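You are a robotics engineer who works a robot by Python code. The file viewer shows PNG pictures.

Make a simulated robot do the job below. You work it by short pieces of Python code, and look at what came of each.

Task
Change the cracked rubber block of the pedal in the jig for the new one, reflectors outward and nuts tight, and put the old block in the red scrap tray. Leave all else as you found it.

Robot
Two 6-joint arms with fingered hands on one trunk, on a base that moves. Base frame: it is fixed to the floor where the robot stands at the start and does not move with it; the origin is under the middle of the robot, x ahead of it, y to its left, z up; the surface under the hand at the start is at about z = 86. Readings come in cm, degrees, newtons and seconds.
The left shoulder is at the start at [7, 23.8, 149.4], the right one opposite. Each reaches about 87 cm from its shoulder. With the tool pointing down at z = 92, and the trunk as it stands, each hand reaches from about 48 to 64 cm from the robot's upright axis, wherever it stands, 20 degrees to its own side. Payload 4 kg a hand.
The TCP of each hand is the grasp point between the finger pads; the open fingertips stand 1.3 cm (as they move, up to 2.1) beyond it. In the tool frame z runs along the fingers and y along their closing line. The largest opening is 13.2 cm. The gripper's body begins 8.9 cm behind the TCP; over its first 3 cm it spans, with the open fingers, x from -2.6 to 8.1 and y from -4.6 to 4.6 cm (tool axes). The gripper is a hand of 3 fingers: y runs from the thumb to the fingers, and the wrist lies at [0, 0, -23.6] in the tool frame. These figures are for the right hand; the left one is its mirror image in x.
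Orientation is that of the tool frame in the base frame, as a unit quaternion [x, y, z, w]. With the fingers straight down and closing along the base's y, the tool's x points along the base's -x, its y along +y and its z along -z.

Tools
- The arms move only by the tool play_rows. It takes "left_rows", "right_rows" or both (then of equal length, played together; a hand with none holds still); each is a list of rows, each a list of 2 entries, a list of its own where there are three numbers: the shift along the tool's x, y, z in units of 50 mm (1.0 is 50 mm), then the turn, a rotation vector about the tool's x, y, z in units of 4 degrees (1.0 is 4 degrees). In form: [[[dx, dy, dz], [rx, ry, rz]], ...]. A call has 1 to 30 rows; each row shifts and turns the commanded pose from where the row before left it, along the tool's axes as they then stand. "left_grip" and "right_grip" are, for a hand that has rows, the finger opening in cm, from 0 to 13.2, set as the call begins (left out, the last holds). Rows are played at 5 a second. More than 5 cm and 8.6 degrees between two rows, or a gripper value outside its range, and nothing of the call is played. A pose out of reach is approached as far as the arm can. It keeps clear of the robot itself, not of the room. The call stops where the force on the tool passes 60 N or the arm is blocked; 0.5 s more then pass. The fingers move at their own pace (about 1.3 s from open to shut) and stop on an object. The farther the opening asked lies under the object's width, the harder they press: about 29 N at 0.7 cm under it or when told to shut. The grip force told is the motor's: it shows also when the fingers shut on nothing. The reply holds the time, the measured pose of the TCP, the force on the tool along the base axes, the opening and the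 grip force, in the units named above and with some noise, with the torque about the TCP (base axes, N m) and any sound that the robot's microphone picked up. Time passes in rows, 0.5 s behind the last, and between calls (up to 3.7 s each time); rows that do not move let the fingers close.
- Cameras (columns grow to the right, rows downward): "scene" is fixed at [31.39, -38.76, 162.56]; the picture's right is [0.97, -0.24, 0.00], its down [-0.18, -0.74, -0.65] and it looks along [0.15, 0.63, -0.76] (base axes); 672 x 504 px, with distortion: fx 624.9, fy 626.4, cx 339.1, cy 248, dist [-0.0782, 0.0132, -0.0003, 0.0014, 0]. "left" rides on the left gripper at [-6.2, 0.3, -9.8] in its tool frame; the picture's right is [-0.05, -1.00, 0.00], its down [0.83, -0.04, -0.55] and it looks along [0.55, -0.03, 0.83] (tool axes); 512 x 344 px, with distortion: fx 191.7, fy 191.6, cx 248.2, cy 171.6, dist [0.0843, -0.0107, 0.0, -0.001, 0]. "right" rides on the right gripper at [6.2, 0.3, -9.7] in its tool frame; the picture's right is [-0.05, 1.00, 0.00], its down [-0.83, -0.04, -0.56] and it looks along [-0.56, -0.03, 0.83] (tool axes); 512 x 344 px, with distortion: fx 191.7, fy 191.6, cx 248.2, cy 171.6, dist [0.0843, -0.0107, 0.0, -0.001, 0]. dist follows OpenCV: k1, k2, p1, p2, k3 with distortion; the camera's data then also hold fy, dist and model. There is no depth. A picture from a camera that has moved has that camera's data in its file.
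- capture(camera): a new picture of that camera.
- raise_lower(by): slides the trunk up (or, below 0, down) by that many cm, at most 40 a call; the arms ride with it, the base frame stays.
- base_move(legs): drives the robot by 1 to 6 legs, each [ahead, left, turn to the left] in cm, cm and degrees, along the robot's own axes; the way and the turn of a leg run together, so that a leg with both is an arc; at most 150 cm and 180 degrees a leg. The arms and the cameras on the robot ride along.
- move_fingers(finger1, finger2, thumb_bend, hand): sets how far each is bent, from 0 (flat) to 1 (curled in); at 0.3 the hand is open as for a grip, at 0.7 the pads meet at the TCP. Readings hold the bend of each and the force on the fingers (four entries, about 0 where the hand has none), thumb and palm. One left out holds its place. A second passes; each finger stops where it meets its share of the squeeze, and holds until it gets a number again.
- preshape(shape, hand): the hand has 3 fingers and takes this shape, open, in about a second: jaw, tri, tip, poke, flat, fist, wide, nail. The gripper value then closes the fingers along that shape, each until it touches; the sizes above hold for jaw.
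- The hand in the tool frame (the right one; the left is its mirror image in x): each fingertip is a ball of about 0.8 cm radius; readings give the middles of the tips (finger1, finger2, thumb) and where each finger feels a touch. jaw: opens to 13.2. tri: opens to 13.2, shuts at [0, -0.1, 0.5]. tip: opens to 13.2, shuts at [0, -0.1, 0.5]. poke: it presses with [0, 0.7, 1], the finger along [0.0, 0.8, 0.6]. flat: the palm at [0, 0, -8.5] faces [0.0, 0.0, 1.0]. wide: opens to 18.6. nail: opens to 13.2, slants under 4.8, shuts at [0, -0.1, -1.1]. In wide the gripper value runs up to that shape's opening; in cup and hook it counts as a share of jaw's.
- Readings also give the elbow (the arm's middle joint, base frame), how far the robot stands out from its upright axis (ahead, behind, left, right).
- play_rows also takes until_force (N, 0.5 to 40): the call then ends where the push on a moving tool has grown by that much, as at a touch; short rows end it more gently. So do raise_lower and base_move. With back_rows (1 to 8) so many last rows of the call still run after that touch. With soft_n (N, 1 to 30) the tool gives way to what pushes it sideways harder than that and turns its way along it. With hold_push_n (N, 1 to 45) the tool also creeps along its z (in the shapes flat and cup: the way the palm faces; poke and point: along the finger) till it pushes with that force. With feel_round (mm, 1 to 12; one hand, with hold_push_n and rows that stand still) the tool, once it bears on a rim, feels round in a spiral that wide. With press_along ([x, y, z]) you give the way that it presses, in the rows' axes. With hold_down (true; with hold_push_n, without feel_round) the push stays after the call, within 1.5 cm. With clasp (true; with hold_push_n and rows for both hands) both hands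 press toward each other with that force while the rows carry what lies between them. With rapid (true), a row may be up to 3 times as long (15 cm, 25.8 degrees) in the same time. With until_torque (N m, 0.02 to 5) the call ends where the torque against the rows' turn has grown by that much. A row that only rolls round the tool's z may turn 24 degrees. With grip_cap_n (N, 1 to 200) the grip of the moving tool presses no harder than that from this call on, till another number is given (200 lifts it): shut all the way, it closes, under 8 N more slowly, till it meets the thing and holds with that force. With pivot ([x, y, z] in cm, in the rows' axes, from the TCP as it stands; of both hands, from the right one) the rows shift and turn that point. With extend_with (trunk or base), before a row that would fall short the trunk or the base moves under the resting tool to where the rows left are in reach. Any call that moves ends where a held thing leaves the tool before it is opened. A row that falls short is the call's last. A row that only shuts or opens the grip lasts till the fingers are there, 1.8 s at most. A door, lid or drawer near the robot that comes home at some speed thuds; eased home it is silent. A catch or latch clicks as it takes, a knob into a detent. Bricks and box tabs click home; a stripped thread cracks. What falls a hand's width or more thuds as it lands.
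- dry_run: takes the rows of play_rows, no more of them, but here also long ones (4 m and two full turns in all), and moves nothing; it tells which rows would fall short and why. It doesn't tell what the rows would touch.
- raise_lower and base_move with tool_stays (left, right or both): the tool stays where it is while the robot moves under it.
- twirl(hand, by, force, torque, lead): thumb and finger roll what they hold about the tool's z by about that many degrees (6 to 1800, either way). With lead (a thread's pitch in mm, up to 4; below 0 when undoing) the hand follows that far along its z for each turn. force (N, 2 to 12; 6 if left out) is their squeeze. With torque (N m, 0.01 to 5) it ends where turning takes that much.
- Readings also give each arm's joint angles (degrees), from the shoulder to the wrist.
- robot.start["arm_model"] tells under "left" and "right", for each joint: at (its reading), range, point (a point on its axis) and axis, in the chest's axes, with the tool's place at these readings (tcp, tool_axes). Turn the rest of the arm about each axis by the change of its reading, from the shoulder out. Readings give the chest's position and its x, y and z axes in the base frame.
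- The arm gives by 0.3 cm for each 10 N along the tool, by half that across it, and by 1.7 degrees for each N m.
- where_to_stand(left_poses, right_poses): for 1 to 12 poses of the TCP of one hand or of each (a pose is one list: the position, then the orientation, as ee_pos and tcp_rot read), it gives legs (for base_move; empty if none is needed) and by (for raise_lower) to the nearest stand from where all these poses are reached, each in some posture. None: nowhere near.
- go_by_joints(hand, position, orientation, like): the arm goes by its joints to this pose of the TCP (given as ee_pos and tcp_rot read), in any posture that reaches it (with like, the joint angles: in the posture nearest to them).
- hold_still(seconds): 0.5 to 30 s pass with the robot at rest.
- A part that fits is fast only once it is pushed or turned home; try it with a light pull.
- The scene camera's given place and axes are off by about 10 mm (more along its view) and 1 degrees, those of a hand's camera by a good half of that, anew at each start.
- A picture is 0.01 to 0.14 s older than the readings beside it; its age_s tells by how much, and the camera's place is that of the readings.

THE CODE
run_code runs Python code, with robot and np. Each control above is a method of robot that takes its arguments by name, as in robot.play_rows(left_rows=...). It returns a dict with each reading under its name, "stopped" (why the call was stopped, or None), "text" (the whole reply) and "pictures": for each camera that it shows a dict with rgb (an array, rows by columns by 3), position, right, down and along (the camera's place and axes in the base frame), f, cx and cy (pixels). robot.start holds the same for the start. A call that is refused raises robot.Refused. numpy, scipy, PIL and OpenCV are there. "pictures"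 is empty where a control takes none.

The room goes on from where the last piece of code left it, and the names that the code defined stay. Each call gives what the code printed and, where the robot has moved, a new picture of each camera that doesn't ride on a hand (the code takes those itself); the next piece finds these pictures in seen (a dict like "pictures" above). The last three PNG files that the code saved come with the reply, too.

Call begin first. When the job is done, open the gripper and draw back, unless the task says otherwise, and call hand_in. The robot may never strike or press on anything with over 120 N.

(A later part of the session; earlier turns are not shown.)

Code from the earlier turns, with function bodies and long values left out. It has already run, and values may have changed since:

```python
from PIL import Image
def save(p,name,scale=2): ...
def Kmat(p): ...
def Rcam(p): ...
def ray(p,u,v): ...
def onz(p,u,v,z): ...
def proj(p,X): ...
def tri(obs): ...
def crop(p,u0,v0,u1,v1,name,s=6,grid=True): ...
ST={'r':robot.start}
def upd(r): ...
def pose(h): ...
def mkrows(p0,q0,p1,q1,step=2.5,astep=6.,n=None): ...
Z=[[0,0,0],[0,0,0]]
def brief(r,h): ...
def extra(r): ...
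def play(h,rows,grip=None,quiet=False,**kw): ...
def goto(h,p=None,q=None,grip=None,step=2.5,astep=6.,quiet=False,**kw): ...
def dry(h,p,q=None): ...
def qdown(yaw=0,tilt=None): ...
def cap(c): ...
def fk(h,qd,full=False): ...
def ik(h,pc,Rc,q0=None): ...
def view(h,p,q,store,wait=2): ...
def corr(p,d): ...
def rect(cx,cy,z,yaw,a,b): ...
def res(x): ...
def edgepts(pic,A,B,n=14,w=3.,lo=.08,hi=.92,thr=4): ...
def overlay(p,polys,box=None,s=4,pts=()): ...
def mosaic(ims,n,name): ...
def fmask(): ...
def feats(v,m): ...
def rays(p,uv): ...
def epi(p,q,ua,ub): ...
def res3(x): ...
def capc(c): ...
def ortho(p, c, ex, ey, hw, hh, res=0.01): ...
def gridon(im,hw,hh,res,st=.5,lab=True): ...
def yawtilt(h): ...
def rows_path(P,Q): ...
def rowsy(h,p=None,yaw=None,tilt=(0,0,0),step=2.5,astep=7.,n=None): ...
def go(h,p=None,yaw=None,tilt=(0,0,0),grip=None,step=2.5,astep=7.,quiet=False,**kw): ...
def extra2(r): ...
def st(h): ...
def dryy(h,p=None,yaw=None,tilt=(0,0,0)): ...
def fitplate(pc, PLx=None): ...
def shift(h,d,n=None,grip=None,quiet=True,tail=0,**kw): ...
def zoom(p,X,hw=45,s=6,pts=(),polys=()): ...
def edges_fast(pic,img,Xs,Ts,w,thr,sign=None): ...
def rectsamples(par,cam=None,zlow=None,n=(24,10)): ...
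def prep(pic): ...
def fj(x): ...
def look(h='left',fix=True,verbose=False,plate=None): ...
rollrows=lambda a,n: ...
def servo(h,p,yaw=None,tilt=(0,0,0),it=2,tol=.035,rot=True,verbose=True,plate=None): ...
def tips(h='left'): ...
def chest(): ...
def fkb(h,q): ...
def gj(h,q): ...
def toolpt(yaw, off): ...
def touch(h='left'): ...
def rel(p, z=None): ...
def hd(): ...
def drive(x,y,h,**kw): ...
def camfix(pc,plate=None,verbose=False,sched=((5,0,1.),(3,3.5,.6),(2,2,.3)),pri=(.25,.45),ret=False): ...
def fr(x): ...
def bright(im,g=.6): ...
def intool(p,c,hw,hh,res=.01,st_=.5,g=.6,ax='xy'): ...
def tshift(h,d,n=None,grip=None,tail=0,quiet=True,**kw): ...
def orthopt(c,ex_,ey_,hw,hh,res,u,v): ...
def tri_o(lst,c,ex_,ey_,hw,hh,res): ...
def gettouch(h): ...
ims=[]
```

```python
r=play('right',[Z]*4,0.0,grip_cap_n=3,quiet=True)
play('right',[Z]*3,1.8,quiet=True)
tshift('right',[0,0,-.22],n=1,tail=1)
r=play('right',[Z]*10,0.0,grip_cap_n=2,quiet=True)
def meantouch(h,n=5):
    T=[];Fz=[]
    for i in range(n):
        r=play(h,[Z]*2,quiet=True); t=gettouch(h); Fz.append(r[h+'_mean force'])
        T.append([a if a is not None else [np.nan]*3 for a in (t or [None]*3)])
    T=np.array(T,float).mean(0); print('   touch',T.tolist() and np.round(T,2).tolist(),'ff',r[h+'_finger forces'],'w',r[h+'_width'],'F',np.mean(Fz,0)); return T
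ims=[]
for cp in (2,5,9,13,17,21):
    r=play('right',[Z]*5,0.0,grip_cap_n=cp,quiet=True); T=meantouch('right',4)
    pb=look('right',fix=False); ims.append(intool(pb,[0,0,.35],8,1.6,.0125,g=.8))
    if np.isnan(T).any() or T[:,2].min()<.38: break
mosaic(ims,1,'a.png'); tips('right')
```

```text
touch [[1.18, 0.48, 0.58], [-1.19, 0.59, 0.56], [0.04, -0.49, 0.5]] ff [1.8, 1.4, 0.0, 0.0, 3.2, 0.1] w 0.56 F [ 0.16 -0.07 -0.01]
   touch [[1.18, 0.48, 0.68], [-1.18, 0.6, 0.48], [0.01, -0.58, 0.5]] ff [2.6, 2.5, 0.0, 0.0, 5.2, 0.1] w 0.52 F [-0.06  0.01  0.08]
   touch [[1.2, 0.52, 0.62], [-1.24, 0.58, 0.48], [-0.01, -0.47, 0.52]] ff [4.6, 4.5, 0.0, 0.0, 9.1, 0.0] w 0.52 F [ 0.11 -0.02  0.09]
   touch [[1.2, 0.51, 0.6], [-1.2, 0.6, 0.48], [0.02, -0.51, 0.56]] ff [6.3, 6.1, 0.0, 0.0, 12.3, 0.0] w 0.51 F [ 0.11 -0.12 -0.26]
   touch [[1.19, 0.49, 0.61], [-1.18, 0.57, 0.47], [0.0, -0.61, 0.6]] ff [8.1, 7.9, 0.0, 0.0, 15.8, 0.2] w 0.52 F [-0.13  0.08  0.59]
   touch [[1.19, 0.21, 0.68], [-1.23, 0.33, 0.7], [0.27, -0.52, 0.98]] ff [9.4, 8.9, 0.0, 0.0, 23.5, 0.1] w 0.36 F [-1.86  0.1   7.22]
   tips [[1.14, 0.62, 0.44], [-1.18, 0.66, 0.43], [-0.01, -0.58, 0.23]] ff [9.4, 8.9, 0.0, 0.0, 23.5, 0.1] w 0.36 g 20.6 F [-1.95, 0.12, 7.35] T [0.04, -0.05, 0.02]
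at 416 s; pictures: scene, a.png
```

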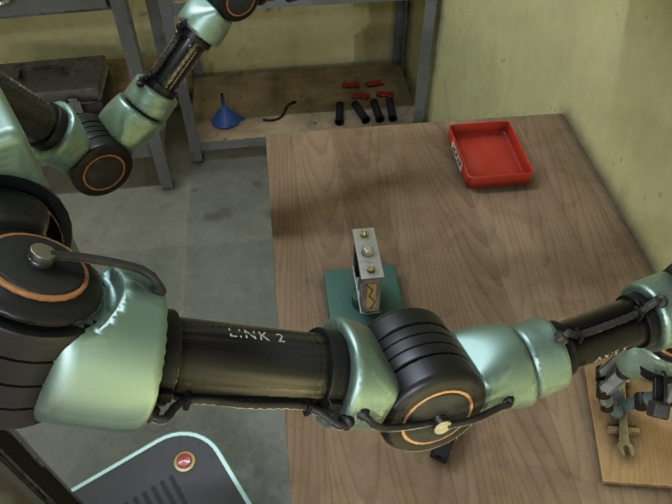

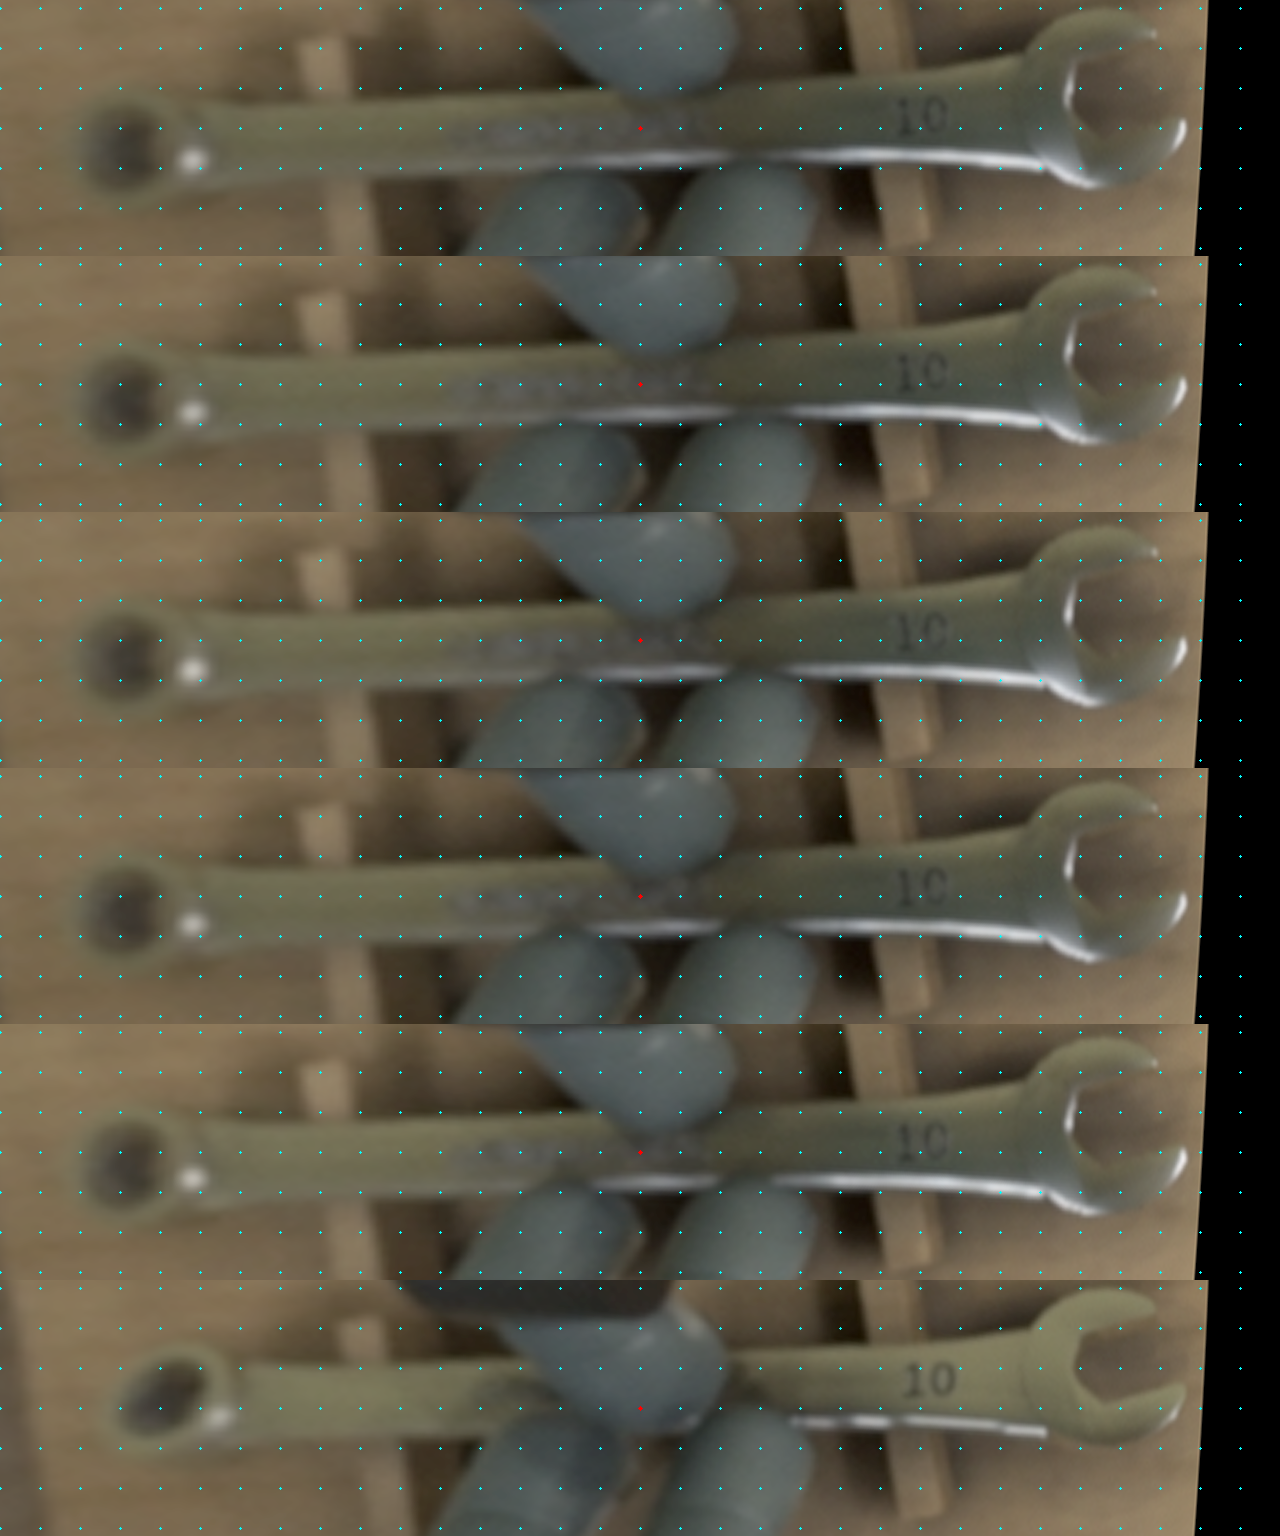

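```python
r=play('right',[Z]*4,0.0,grip_cap_n=3,quiet=True)
for g in (.5,1.0,1.5,2.4): play('right',[Z]*2,g,quiet=True)
tshift('right',[0,0,-1.5],n=3)
upd(robot.preshape(shape='nail',hand='right')); play('right',[Z]*4,2.2,quiet=True); tips('right'); st('right')
pb=look('right',fix=False)
Image.fromarray(intool(pb,[0,0,2.08],8,2.5,.0125,g=.8)).save('a.png')
```

```text
tips [[1.14, 1.82, -1.16], [-1.18, 1.97, -1.11], [0.02, -2.11, -1.29]] ff [0.1, 0.1, 0.0, 0.0, 0.0, 0.0] w 2.23 g 0.1 F [-0.09, -0.01, 0.04] T [0.0, 0.0, 0.02]
right t 427.1 pos [75.82, -12.56, 90.28] yaw 61.6 tilt [-0.2  0. ] F [0.7, -0.6, 0.6] T [0.0, 0.0, 0.02] w 2.23 g 0.1
at 427 s; pictures: scene, a.png
```

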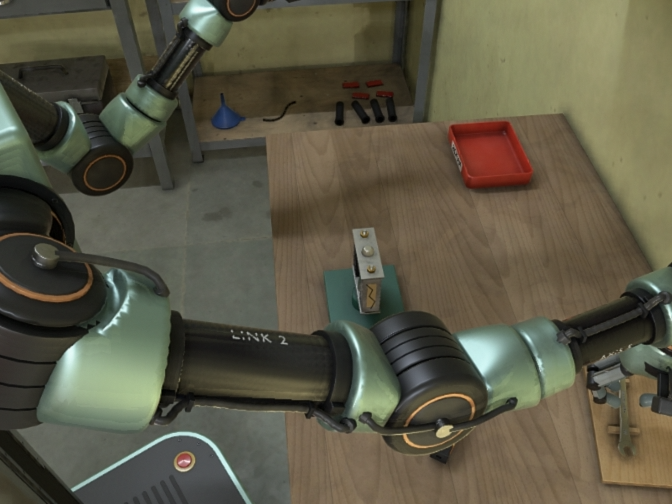

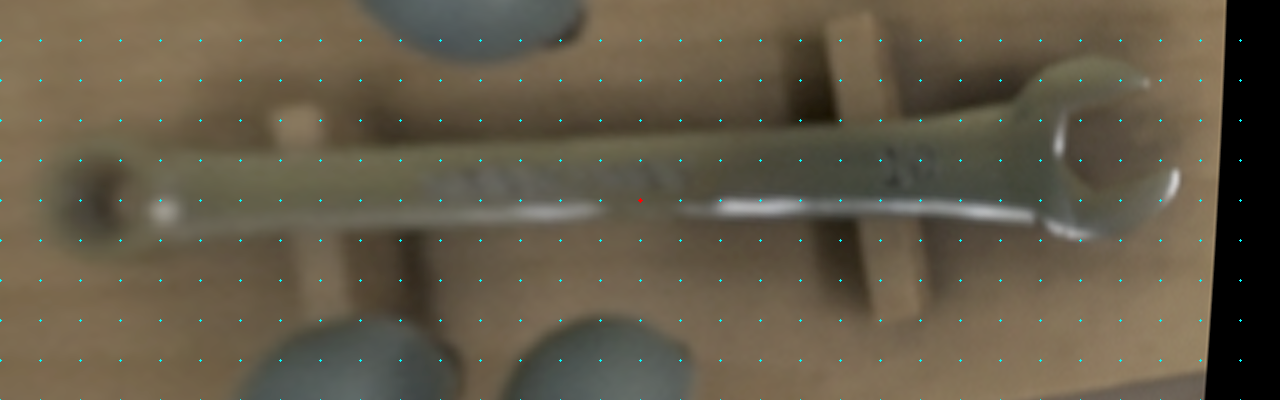

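```python
play('right',[[[0,-.30/5,0],[0,0,-2.3/4]]],quiet=True)
r=tshift('right',[0,0,2.78],n=7,until_force=3,tail=1); st('right')
r=play('right',[Z]*10,0.0,grip_cap_n=2,quiet=True)
ims=[]
for cp in (2,5,9,13):
    r=play('right',[Z]*5,0.0,grip_cap_n=cp,quiet=True); T=meantouch('right',4); tips('right')
    pb=look('right',fix=False); ims.append(intool(pb,[0,0,-.7],8,1.6,.0125,g=.8))
    if np.isnan(T).any(): break
mosaic(ims,1,'a.png')
```

```text
right t 429.4 pos [76.28, -12.61, 87.28] yaw 63.8 tilt [-0.2  0. ] F [-0.1, 0.9, -0.1] T [0.02, 0.01, -0.01] w 2.23 g 0.0 
   touch [[1.19, 0.4, -0.69], [-1.22, 0.43, -0.7], [0.02, -0.72, -0.72]] ff [1.2, 1.1, 0.0, 0.0, 2.3, 0.0] w 0.53 F [-0.19  0.13  1.05]
   tips [[1.23, 1.02, -1.07], [-1.17, 0.95, -1.1], [0.02, -1.36, -1.2]] ff [1.2, 1.1, 0.0, 0.0, 2.3, 0.0] w 0.53 g 2.0 F [-0.34, -0.24, 0.97] T [0.0, 0.01, -0.02]
   touch [[1.28, 0.4, -0.57], [-1.17, 0.39, -0.6], [0.0, -0.71, -0.61]] ff [2.8, 2.8, 0.0, 0.0, 6.1, 0.1] w 0.48 F [-0.15  0.13  2.63]
   tips [[1.22, 0.92, -1.08], [-1.21, 0.86, -1.06], [0.03, -1.3, -1.12]] ff [2.8, 2.8, 0.0, 0.0, 6.1, 0.1] w 0.48 g 5.3 F [-0.27, 0.35, 2.53] T [0.03, -0.05, 0.01]
   touch [[1.29, 0.37, -0.56], [-1.19, 0.39, -0.62], [-0.02, -0.7, -0.57]] ff [2.9, 2.7, 0.0, 0.0, 6.4, 0.0] w 0.47 F [-0.27  0.07  2.7 ]
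   tips [[1.22, 0.92, -1.08], [-1.21, 0.86, -1.06], [0.03, -1.3, -1.12]] ff [2.9, 2.7, 0.0, 0.0, 6.4, 0.0] w 0.47 g 4.8 F [-0.09, 0.07, 2.79] T [0.01, -0.02, 0.04]
   touch [[1.32, 0.41, -0.57], [-1.2, 0.4, -0.6], [-0.0, -0.72, -0.54]] ff [3.0, 2.7, 0.0, 0.0, 6.6, 0.0] w 0.47 F [0.01 0.11 2.76]
   tips [[1.22, 0.92, -1.08], [-1.21, 0.86, -1.06], [0.03, -1.3, -1.12]] ff [3.0, 2.7, 0.0, 0.0, 6.6, 0.0] w 0.47 g 5.2 F [-0.19, 0.42, 2.77] T [0.01, 0.0, -0.02]
at 445 s; pictures: scene, a.png
```

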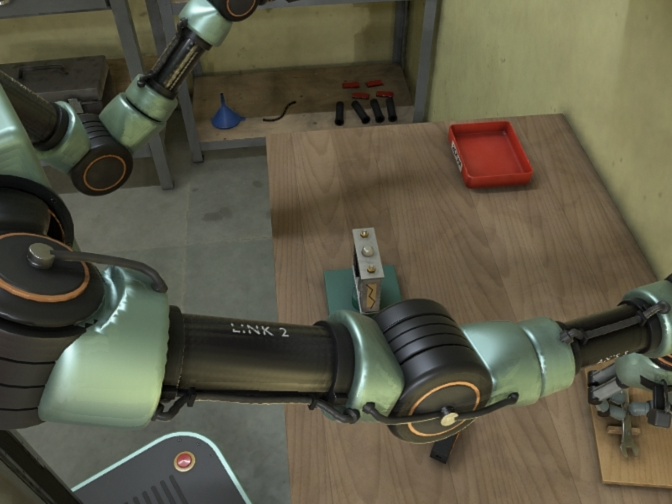

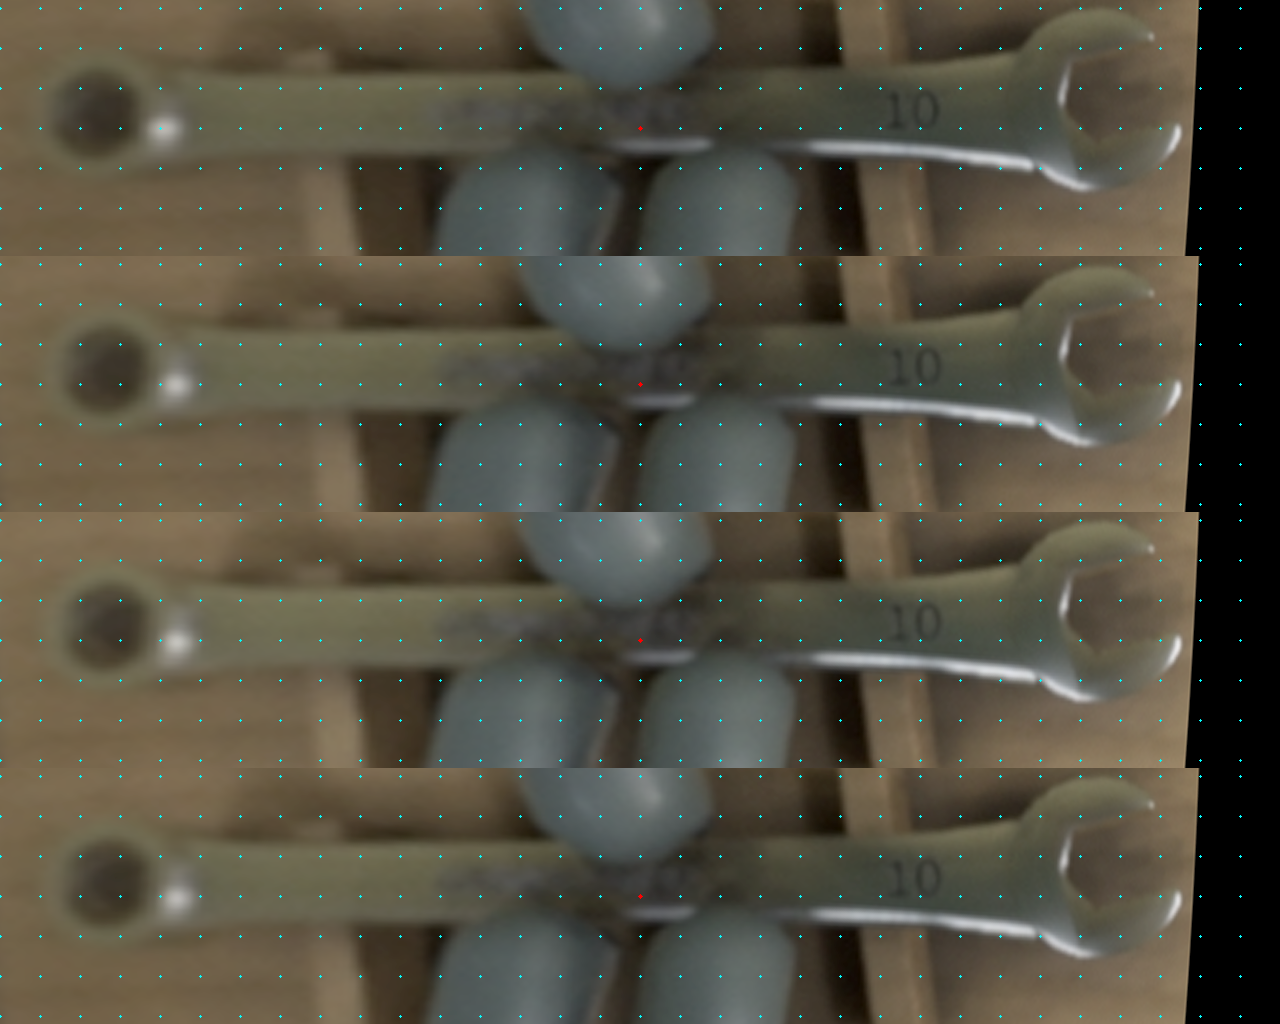

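```python
ims=[]
for k in range(4):
    tshift('right',[0,0,-.13],n=1,tail=3); T=meantouch('right',3); tips('right')
    pb=look('right',fix=False); ims.append(intool(pb,[0,0,-.5],8,1.6,.0125,g=.8))
    if np.isnan(T).any(): break
mosaic(ims,1,'a.png')
```

```text
touch [[1.4, 0.38, -0.52], [-1.33, 0.44, -0.58], [0.01, -0.7, -0.49]] ff [3.0, 2.6, 0.0, 0.0, 6.7, 0.0] w 0.45 F [-0.14 -0.63  1.61]
   tips [[1.22, 0.92, -1.08], [-1.21, 0.86, -1.06], [0.03, -1.3, -1.12]] ff [3.0, 2.6, 0.0, 0.0, 6.7, 0.0] w 0.45 g 5.2 F [0.16, -0.52, 1.32] T [0.0, -0.03, -0.04]
   touch [[1.28, 0.29, -0.48], [-1.2, 0.28, -0.62], [-0.19, -0.69, -0.35]] ff [2.9, 2.9, 0.1, 0.0, 8.4, 0.0] w 0.25 F [-0.03 -0.01  0.76]
   tips [[1.24, 0.77, -1.06], [-1.16, 0.92, -1.11], [0.05, -1.18, -1.11]] ff [2.9, 2.9, 0.1, 0.0, 8.4, 0.0] w 0.25 g 4.5 F [0.32, 0.07, 1.33] T [-0.01, 0.0, 0.0]
   touch [[1.25, 0.32, -0.51], [-1.18, 0.3, -0.6], [-0.22, -0.68, -0.33]] ff [3.6, 2.6, 0.1, 0.0, 8.3, 0.1] w 0.28 F [-0.03 -0.   -0.38]
   tips [[1.24, 0.77, -1.06], [-1.15, 0.9, -1.01], [0.03, -1.23, -1.21]] ff [3.6, 2.6, 0.1, 0.0, 8.3, 0.1] w 0.28 g 6.0 F [-0.04, -0.04, -0.35] T [-0.01, 0.02, 0.0]
   touch [[1.02, 0.31, -0.38], [-1.36, 0.36, -0.45], [-0.19, -0.58, -0.46]] ff [5.2, 3.7, 0.0, 0.1, 9.5, 0.1] w 0.3 F [ 0.03  0.06 -0.47]
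   tips [[1.15, 0.89, -1.08], [-1.24, 0.95, -0.95], [0.03, -1.23, -1.21]] ff [5.2, 3.7, 0.0, 0.1, 9.5, 0.1] w 0.3 g 4.8 F [0.02, -0.09, -0.69] T [0.0, 0.03, 0.02]
at 456 s; pictures: scene, a.png
```

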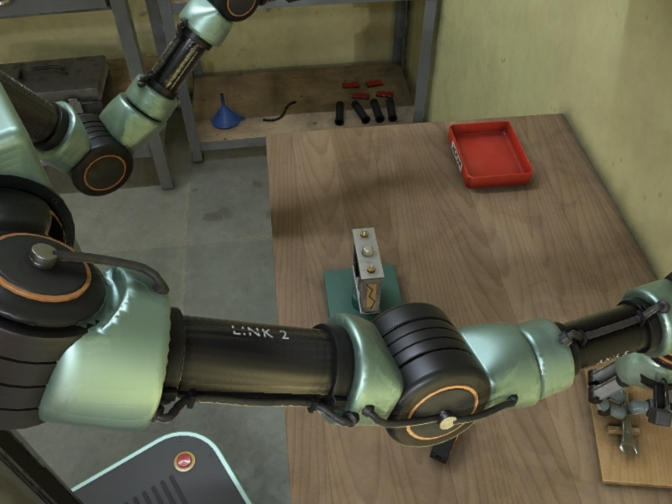

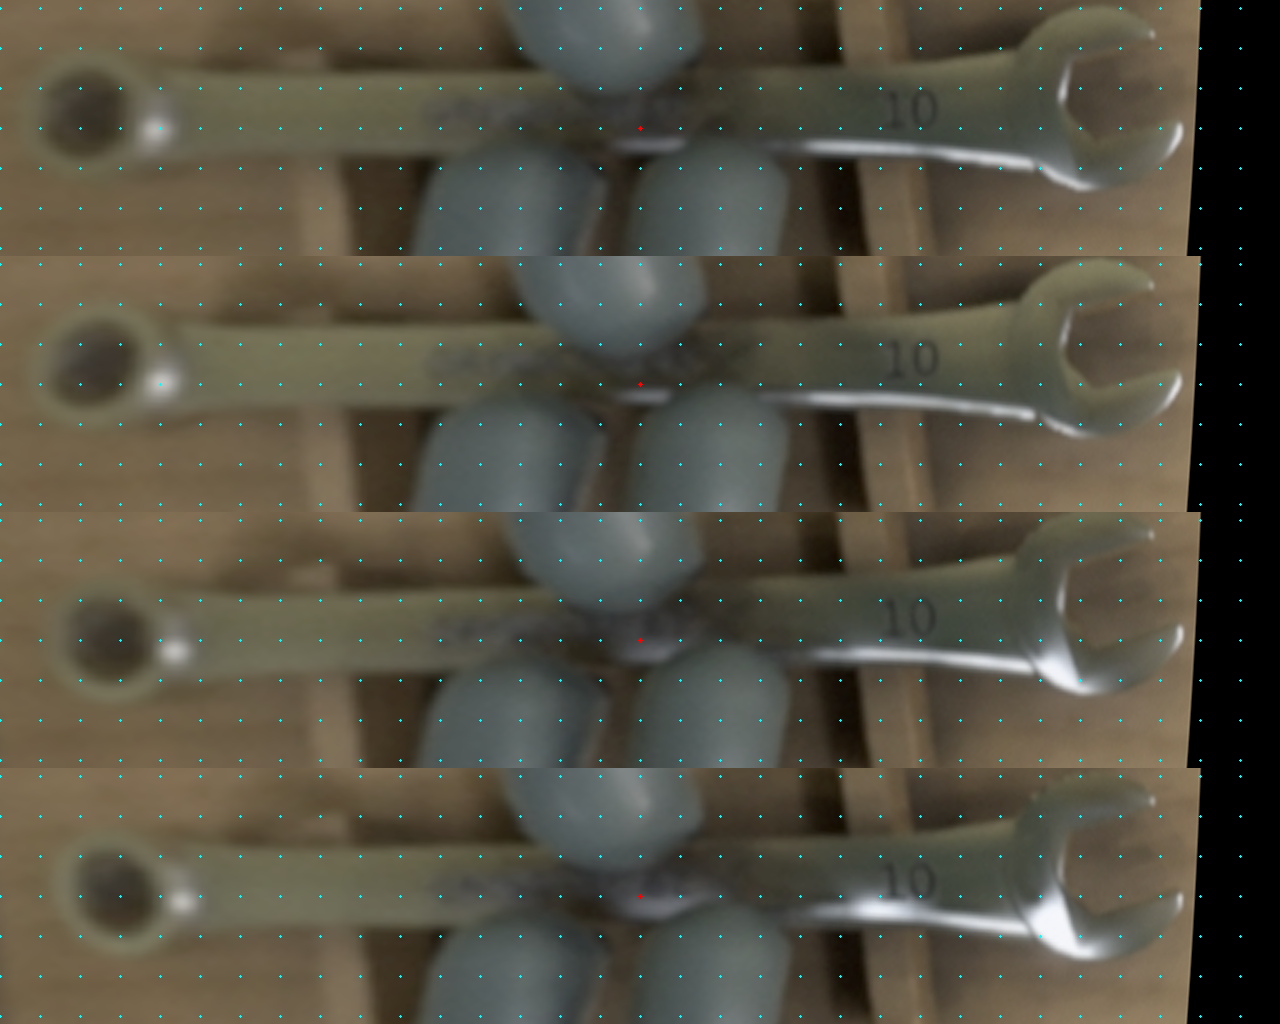

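```python
ims=[]
for cp in (9,14,20,28):
    r=play('right',[Z]*6,0.0,grip_cap_n=cp,quiet=True); T=meantouch('right',3); tips('right')
    pb=look('right',fix=False); ims.append(intool(pb,[0,0,-.5],8,1.6,.0125,g=.8))
    if np.isnan(T).any(): break
mosaic(ims,1,'a.png')
```

```text
touch [[1.0, 0.28, -0.41], [-1.28, 0.34, -0.43], [-0.24, -0.72, -0.44]] ff [4.1, 3.2, 0.0, 0.0, 7.0, 0.0] w 0.29 F [-0.03  0.16 -0.64]
   tips [[1.2, 0.82, -1.07], [-1.24, 0.95, -0.95], [0.02, -1.1, -1.07]] ff [4.1, 3.2, 0.0, 0.0, 7.0, 0.0] w 0.29 g 5.2 F [-0.3, 0.08, -0.74] T [0.02, -0.01, -0.02]
   touch [[1.3, 0.26, -0.39], [-1.3, 0.31, -0.43], [-0.21, -0.71, -0.41]] ff [3.6, 2.6, 0.0, 0.1, 6.1, 0.1] w 0.23 F [-0.04 -0.01 -0.44]
   tips [[1.19, 0.82, -1.01], [-1.24, 0.95, -0.95], [0.02, -1.1, -1.07]] ff [3.6, 2.6, 0.0, 0.1, 6.1, 0.1] w 0.23 g 4.7 F [-0.12, -0.06, -0.59] T [-0.01, 0.05, -0.03]
   touch [[1.29, 0.32, -0.35], [-1.31, 0.33, -0.43], [-0.23, -0.68, -0.41]] ff [3.5, 2.5, 0.0, 0.0, 6.1, 0.0] w 0.23 F [ 0.07 -0.12 -0.19]
   tips [[1.19, 0.82, -1.01], [-1.24, 0.95, -0.95], [0.02, -1.1, -1.07]] ff [3.5, 2.5, 0.0, 0.0, 6.1, 0.0] w 0.23 g 4.6 F [0.01, 0.09, -0.14] T [0.02, -0.01, -0.01]
   touch [[1.33, 0.28, -0.4], [-1.34, 0.31, -0.44], [-0.19, -0.71, -0.35]] ff [3.5, 2.5, 0.0, 0.0, 6.1, 0.1] w 0.23 F [-0.22 -0.03 -0.47]
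   tips [[1.19, 0.82, -1.01], [-1.24, 0.95, -0.95], [0.02, -1.1, -1.07]] ff [3.5, 2.5, 0.0, 0.0, 6.1, 0.1] w 0.23 g 5.0 F [-0.49, -0.23, -0.46] T [0.03, -0.04, 0.03]
at 467 s; pictures: scene, a.png
```

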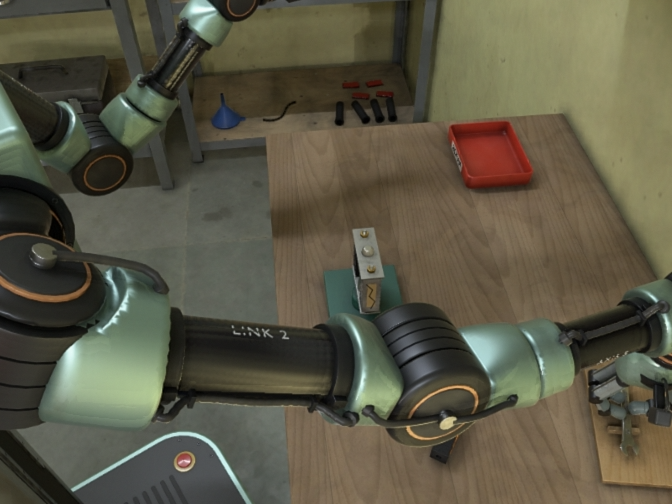

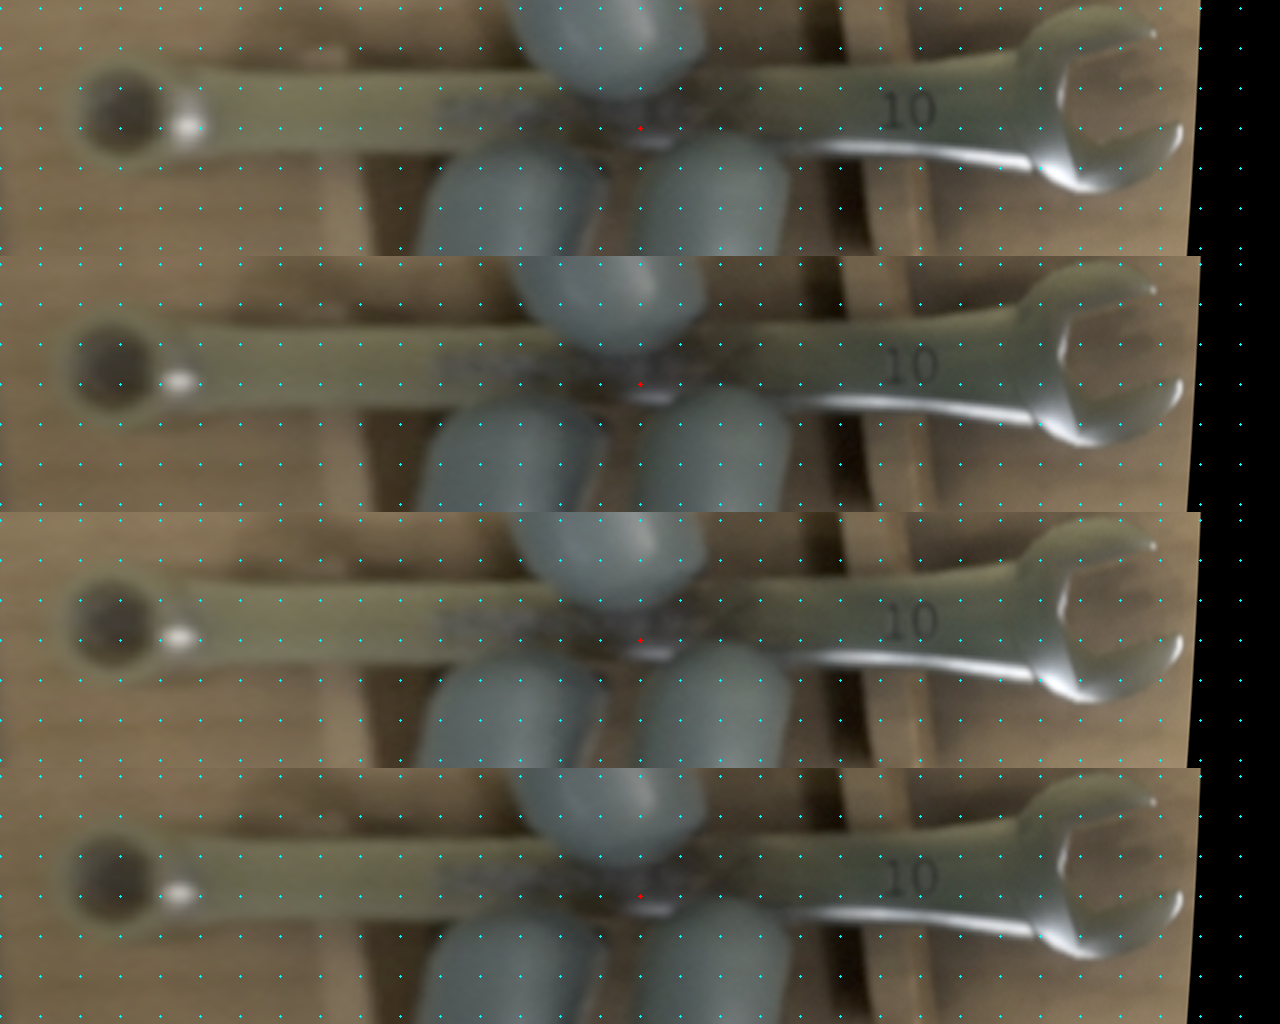

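```python
r=tshift('right',[0,0,.3],n=3,tail=1,until_force=1.5); st('right')
for g in (1.0,1.8): play('right',[Z]*3,g,quiet=True)
tshift('right',[0,0,-.1],n=1,tail=1); st('right')
pb=look('right',fix=False); ims=[intool(pb,[0,0,-.5],8,1.6,.0125,g=.8)]
r=play('right',[Z]*8,0.0,grip_cap_n=20,quiet=True); T=meantouch('right',3); tips('right')
pb=look('right',fix=False); ims.append(intool(pb,[0,0,-.5],8,1.6,.0125,g=.8))
mosaic(ims,1,'a.png')
```

```text
right t 467.8 pos [76.14, -12.62, 87.68] yaw 63.8 tilt [-0.1 -0.1] F [0.0, -0.7, 0.7] T [0.01, -0.04, 0.02] w 0.23 g 4.7 
right t 470.9 pos [76.15, -12.61, 87.69] yaw 63.8 tilt [-0.1  0.1] F [-0.4, -0.8, 0.0] T [0.01, -0.02, 0.01] w 1.73 g 0.0 
   touch [[1.62, 0.4, -0.37], [-1.55, 0.39, -0.32], [0.03, -0.76, -0.28]] ff [8.2, 7.9, 0.1, 0.0, 16.3, 0.0] w 0.34 F [ 0.01 -0.26  0.45]
   tips [[1.26, 0.9, -1.09], [-1.15, 0.85, -1.13], [0.01, -1.36, -1.21]] ff [8.2, 7.9, 0.1, 0.0, 16.3, 0.0] w 0.34 g 19.9 F [-0.02, -0.14, 0.74] T [-0.03, 0.0, 0.01]
at 475 s; pictures: scene, a.png
```

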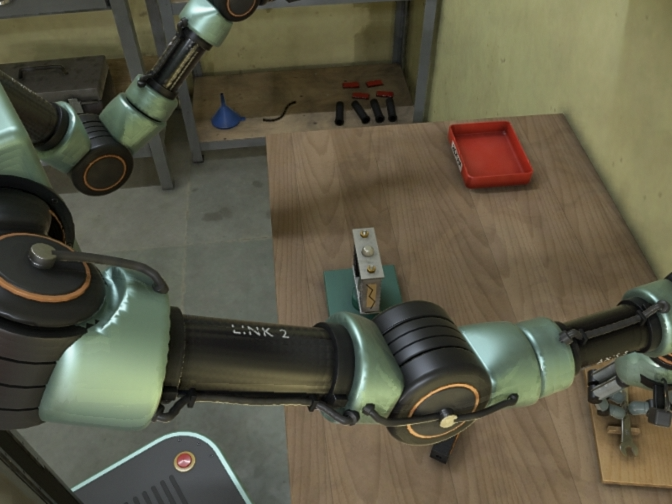

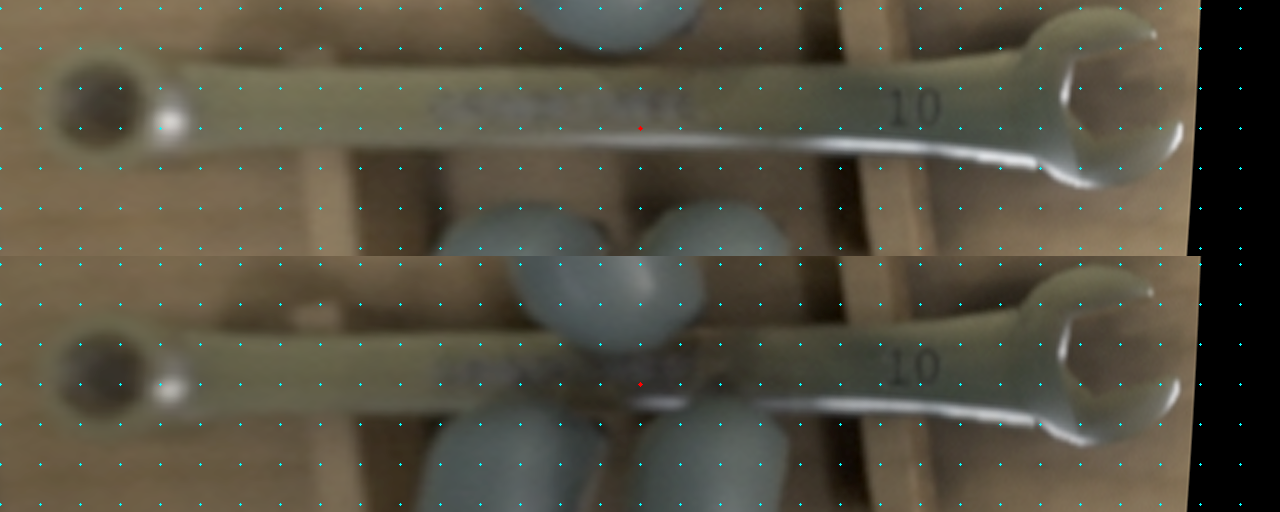

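```python
ims=[]
tshift('right',[0,0,-.5],n=3,tail=2); T=meantouch('right',3); tips('right')
pb=look('right',fix=False); ims.append(intool(pb,[0,0,-.5],8,1.6,.0125,g=.8))
r=play('right',[Z]*6,0.0,grip_cap_n=28,quiet=True); T=meantouch('right',3); tips('right')
pb=look('right',fix=False); ims.append(intool(pb,[0,0,-.5],8,1.6,.0125,g=.8))
upd(robot.hold_still(seconds=15)); T=meantouch('right',3); tips('right')
pb=look('right',fix=False); ims.append(intool(pb,[0,0,-.5],8,1.6,.0125,g=.8))
mosaic(ims,1,'a.png')
```

```text
touch [[1.61, 0.37, -0.28], [-1.63, 0.4, -0.31], [-0.07, -0.74, -0.29]] ff [7.5, 8.3, 0.1, 0.0, 15.8, 0.1] w 0.23 F [ 0.2   0.06 -0.4 ]
   tips [[1.2, 1.0, -1.03], [-1.26, 0.95, -1.03], [0.06, -1.17, -1.14]] ff [7.5, 8.3, 0.1, 0.0, 15.8, 0.1] w 0.23 g 20.3 F [0.01, -0.09, -0.53] T [-0.03, 0.02, 0.02]
   touch [[1.61, 0.39, -0.31], [-1.62, 0.42, -0.33], [-0.02, -0.71, -0.3]] ff [12.0, 12.2, 0.0, 0.0, 24.1, 0.0] w 0.1 F [-0.18  0.12 -0.23]
   tips [[1.23, 0.86, -0.94], [-1.17, 0.9, -1.02], [0.0, -1.27, -1.14]] ff [12.0, 12.2, 0.0, 0.0, 24.1, 0.0] w 0.1 g 27.9 F [-0.17, 0.23, -0.19] T [-0.02, 0.04, 0.0]
   touch [[1.59, 0.42, -0.18], [-1.61, 0.37, -0.3], [-0.01, -0.73, -0.15]] ff [12.9, 12.0, 0.1, 0.0, 24.9, 0.0] w 0.09 F [ 0.12 -0.   -0.61]
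   tips [[1.23, 0.86, -0.94], [-1.17, 0.9, -1.02], [0.0, -1.27, -1.14]] ff [12.9, 12.0, 0.1, 0.0, 24.9, 0.0] w 0.09 g 28.0 F [-0.05, -0.08, -0.62] T [0.0, -0.02, 0.02]
at 497 s; pictures: scene, a.png
```

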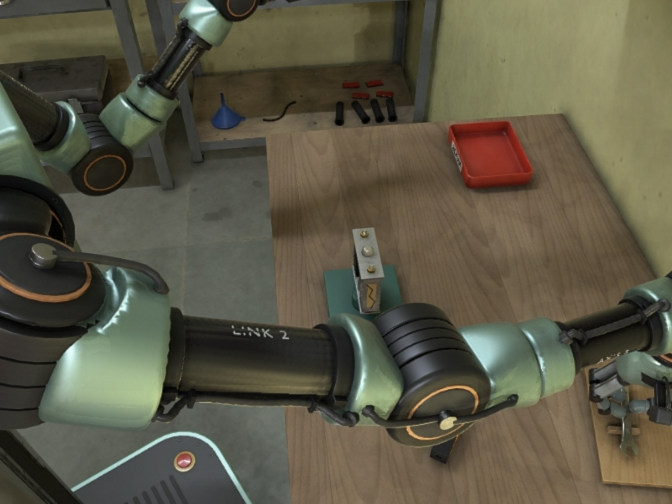

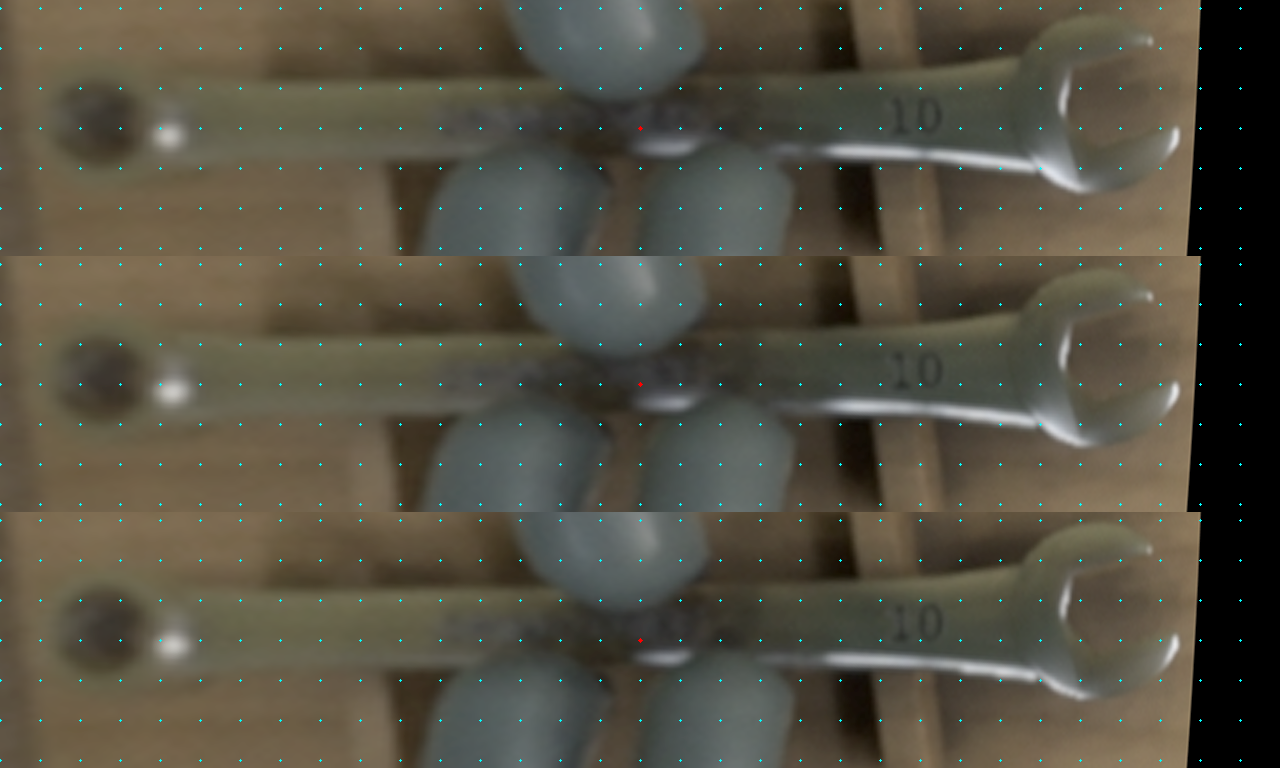

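```python
r=play('right',[Z]*3,0.0,grip_cap_n=20,quiet=True)
shift('right',[0,0,2.5],n=6); 
go('right',[68,-4,90.5],50,step=1.0,astep=4); T=meantouch('right',2)
pb=look('right',fix=False); ims=[intool(pb,[0,0,-.5],8,1.6,.0125,g=.8)]
r=upd(robot.raise_lower(by=10,tool_stays='right')); st('right'); extra2(r); print(r['right_joint angles'],r['chest position'])
T=meantouch('right',2)
pb=look('right',fix=False); ims.append(intool(pb,[0,0,-.5],8,1.6,.0125,g=.8))
mosaic(ims,1,'a.png')
```

```text
right t 502.6 pos [68.06, -3.96, 90.66] yaw 50.0 tilt [0.1 0.2] F [0.1, -0.8, -0.7] T [0.04, 0.03, -0.02] w 0.07 g 20.3 
   touch [[1.55, 0.4, -0.29], [-1.61, 0.36, -0.23], [0.1, -0.67, -0.18]] ff [10.0, 9.0, 0.0, 0.0, 19.0, 0.0] w 0.07 F [ 0.11 -0.09 -0.29]
right t 505.7 pos [68.21, -3.95, 90.43] yaw 50.1 tilt [-0.1 -0.2] F [-0.7, 0.3, -0.9] T [0.02, 0.01, -0.02] w 0.07 g 19.8 
[34.7, 11.0, 0.0, 57.9, 8.9, -92.7, -123.9] [0.91, 5.32, 139.76]
   touch [[1.56, 0.38, -0.25], [-1.58, 0.38, -0.19], [0.04, -0.68, -0.22]] ff [10.0, 9.2, 0.0, 0.0, 18.8, 0.1] w 0.07 F [-0.09 -0.15 -0.25]
at 507 s; pictures: scene, a.png
```

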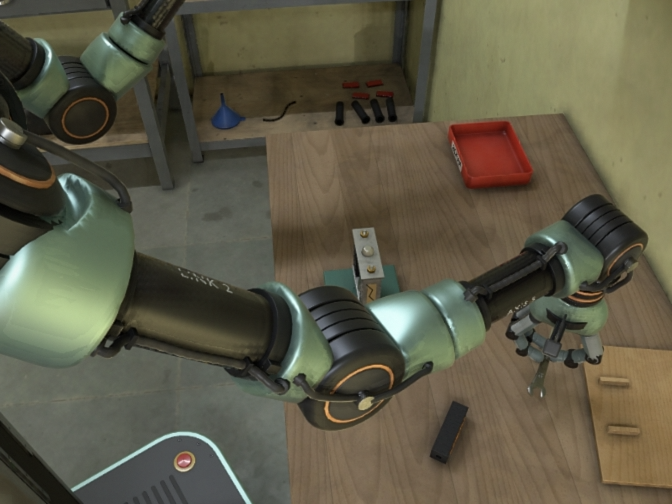

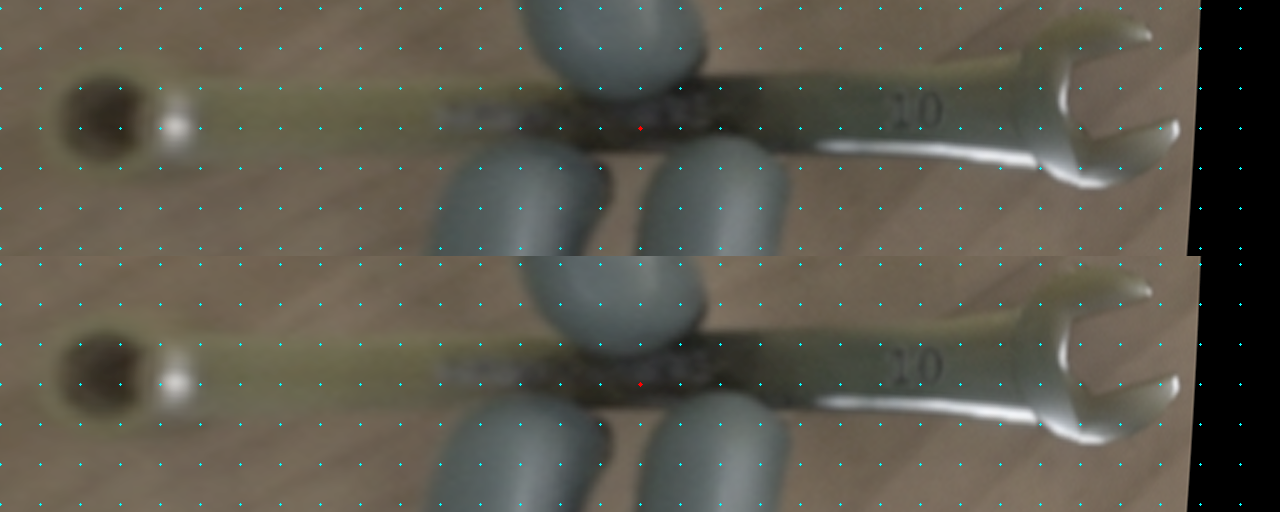

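```python
go('right',[64,-3,96],30,step=1.0,astep=4)
r=upd(robot.raise_lower(by=9.6,tool_stays='right')); extra2(r)
go('right',[57,-2,101.5],-19,step=1.0,astep=4)
drive(-8.5,25,12,tool_stays='right'); st('right'); T=meantouch('right',2)
pb=look('right',fix=False); Image.fromarray(intool(pb,[0,0,-.5],8,1.6,.0125,g=.8)).save('a.png'); save(pb,'b.png')
```

```text
right t 508.7 pos [63.85, -2.92, 96.18] yaw 29.8 tilt [ 0.  -0.1] F [-0.1, -1.1, 0.1] T [0.01, 0.01, -0.02] w 0.07 g 20.3 
right t 513.7 pos [56.94, -2.0, 101.62] yaw -18.8 tilt [ 0.3 -0.2] F [0.9, -1.0, -0.1] T [0.02, -0.04, -0.01] w 0.07 g 19.8 
base [-8.55, 25.16, 12.1] None [71.5, 27.1, 33.7, 46.8]
right t 520.5 pos [56.93, -2.04, 101.53] yaw -19.0 tilt [ 0.2 -0. ] F [0.1, 0.1, -0.7] T [-0.02, 0.0, 0.0] w 0.08 g 19.8 
   touch [[1.61, 0.4, -0.3], [-1.6, 0.4, -0.21], [0.06, -0.7, -0.31]] ff [8.8, 9.4, 0.0, 0.0, 18.1, 0.0] w 0.07 F [ 0.05  0.15 -0.58]
at 522 s; pictures: scene, a.png, b.png
```

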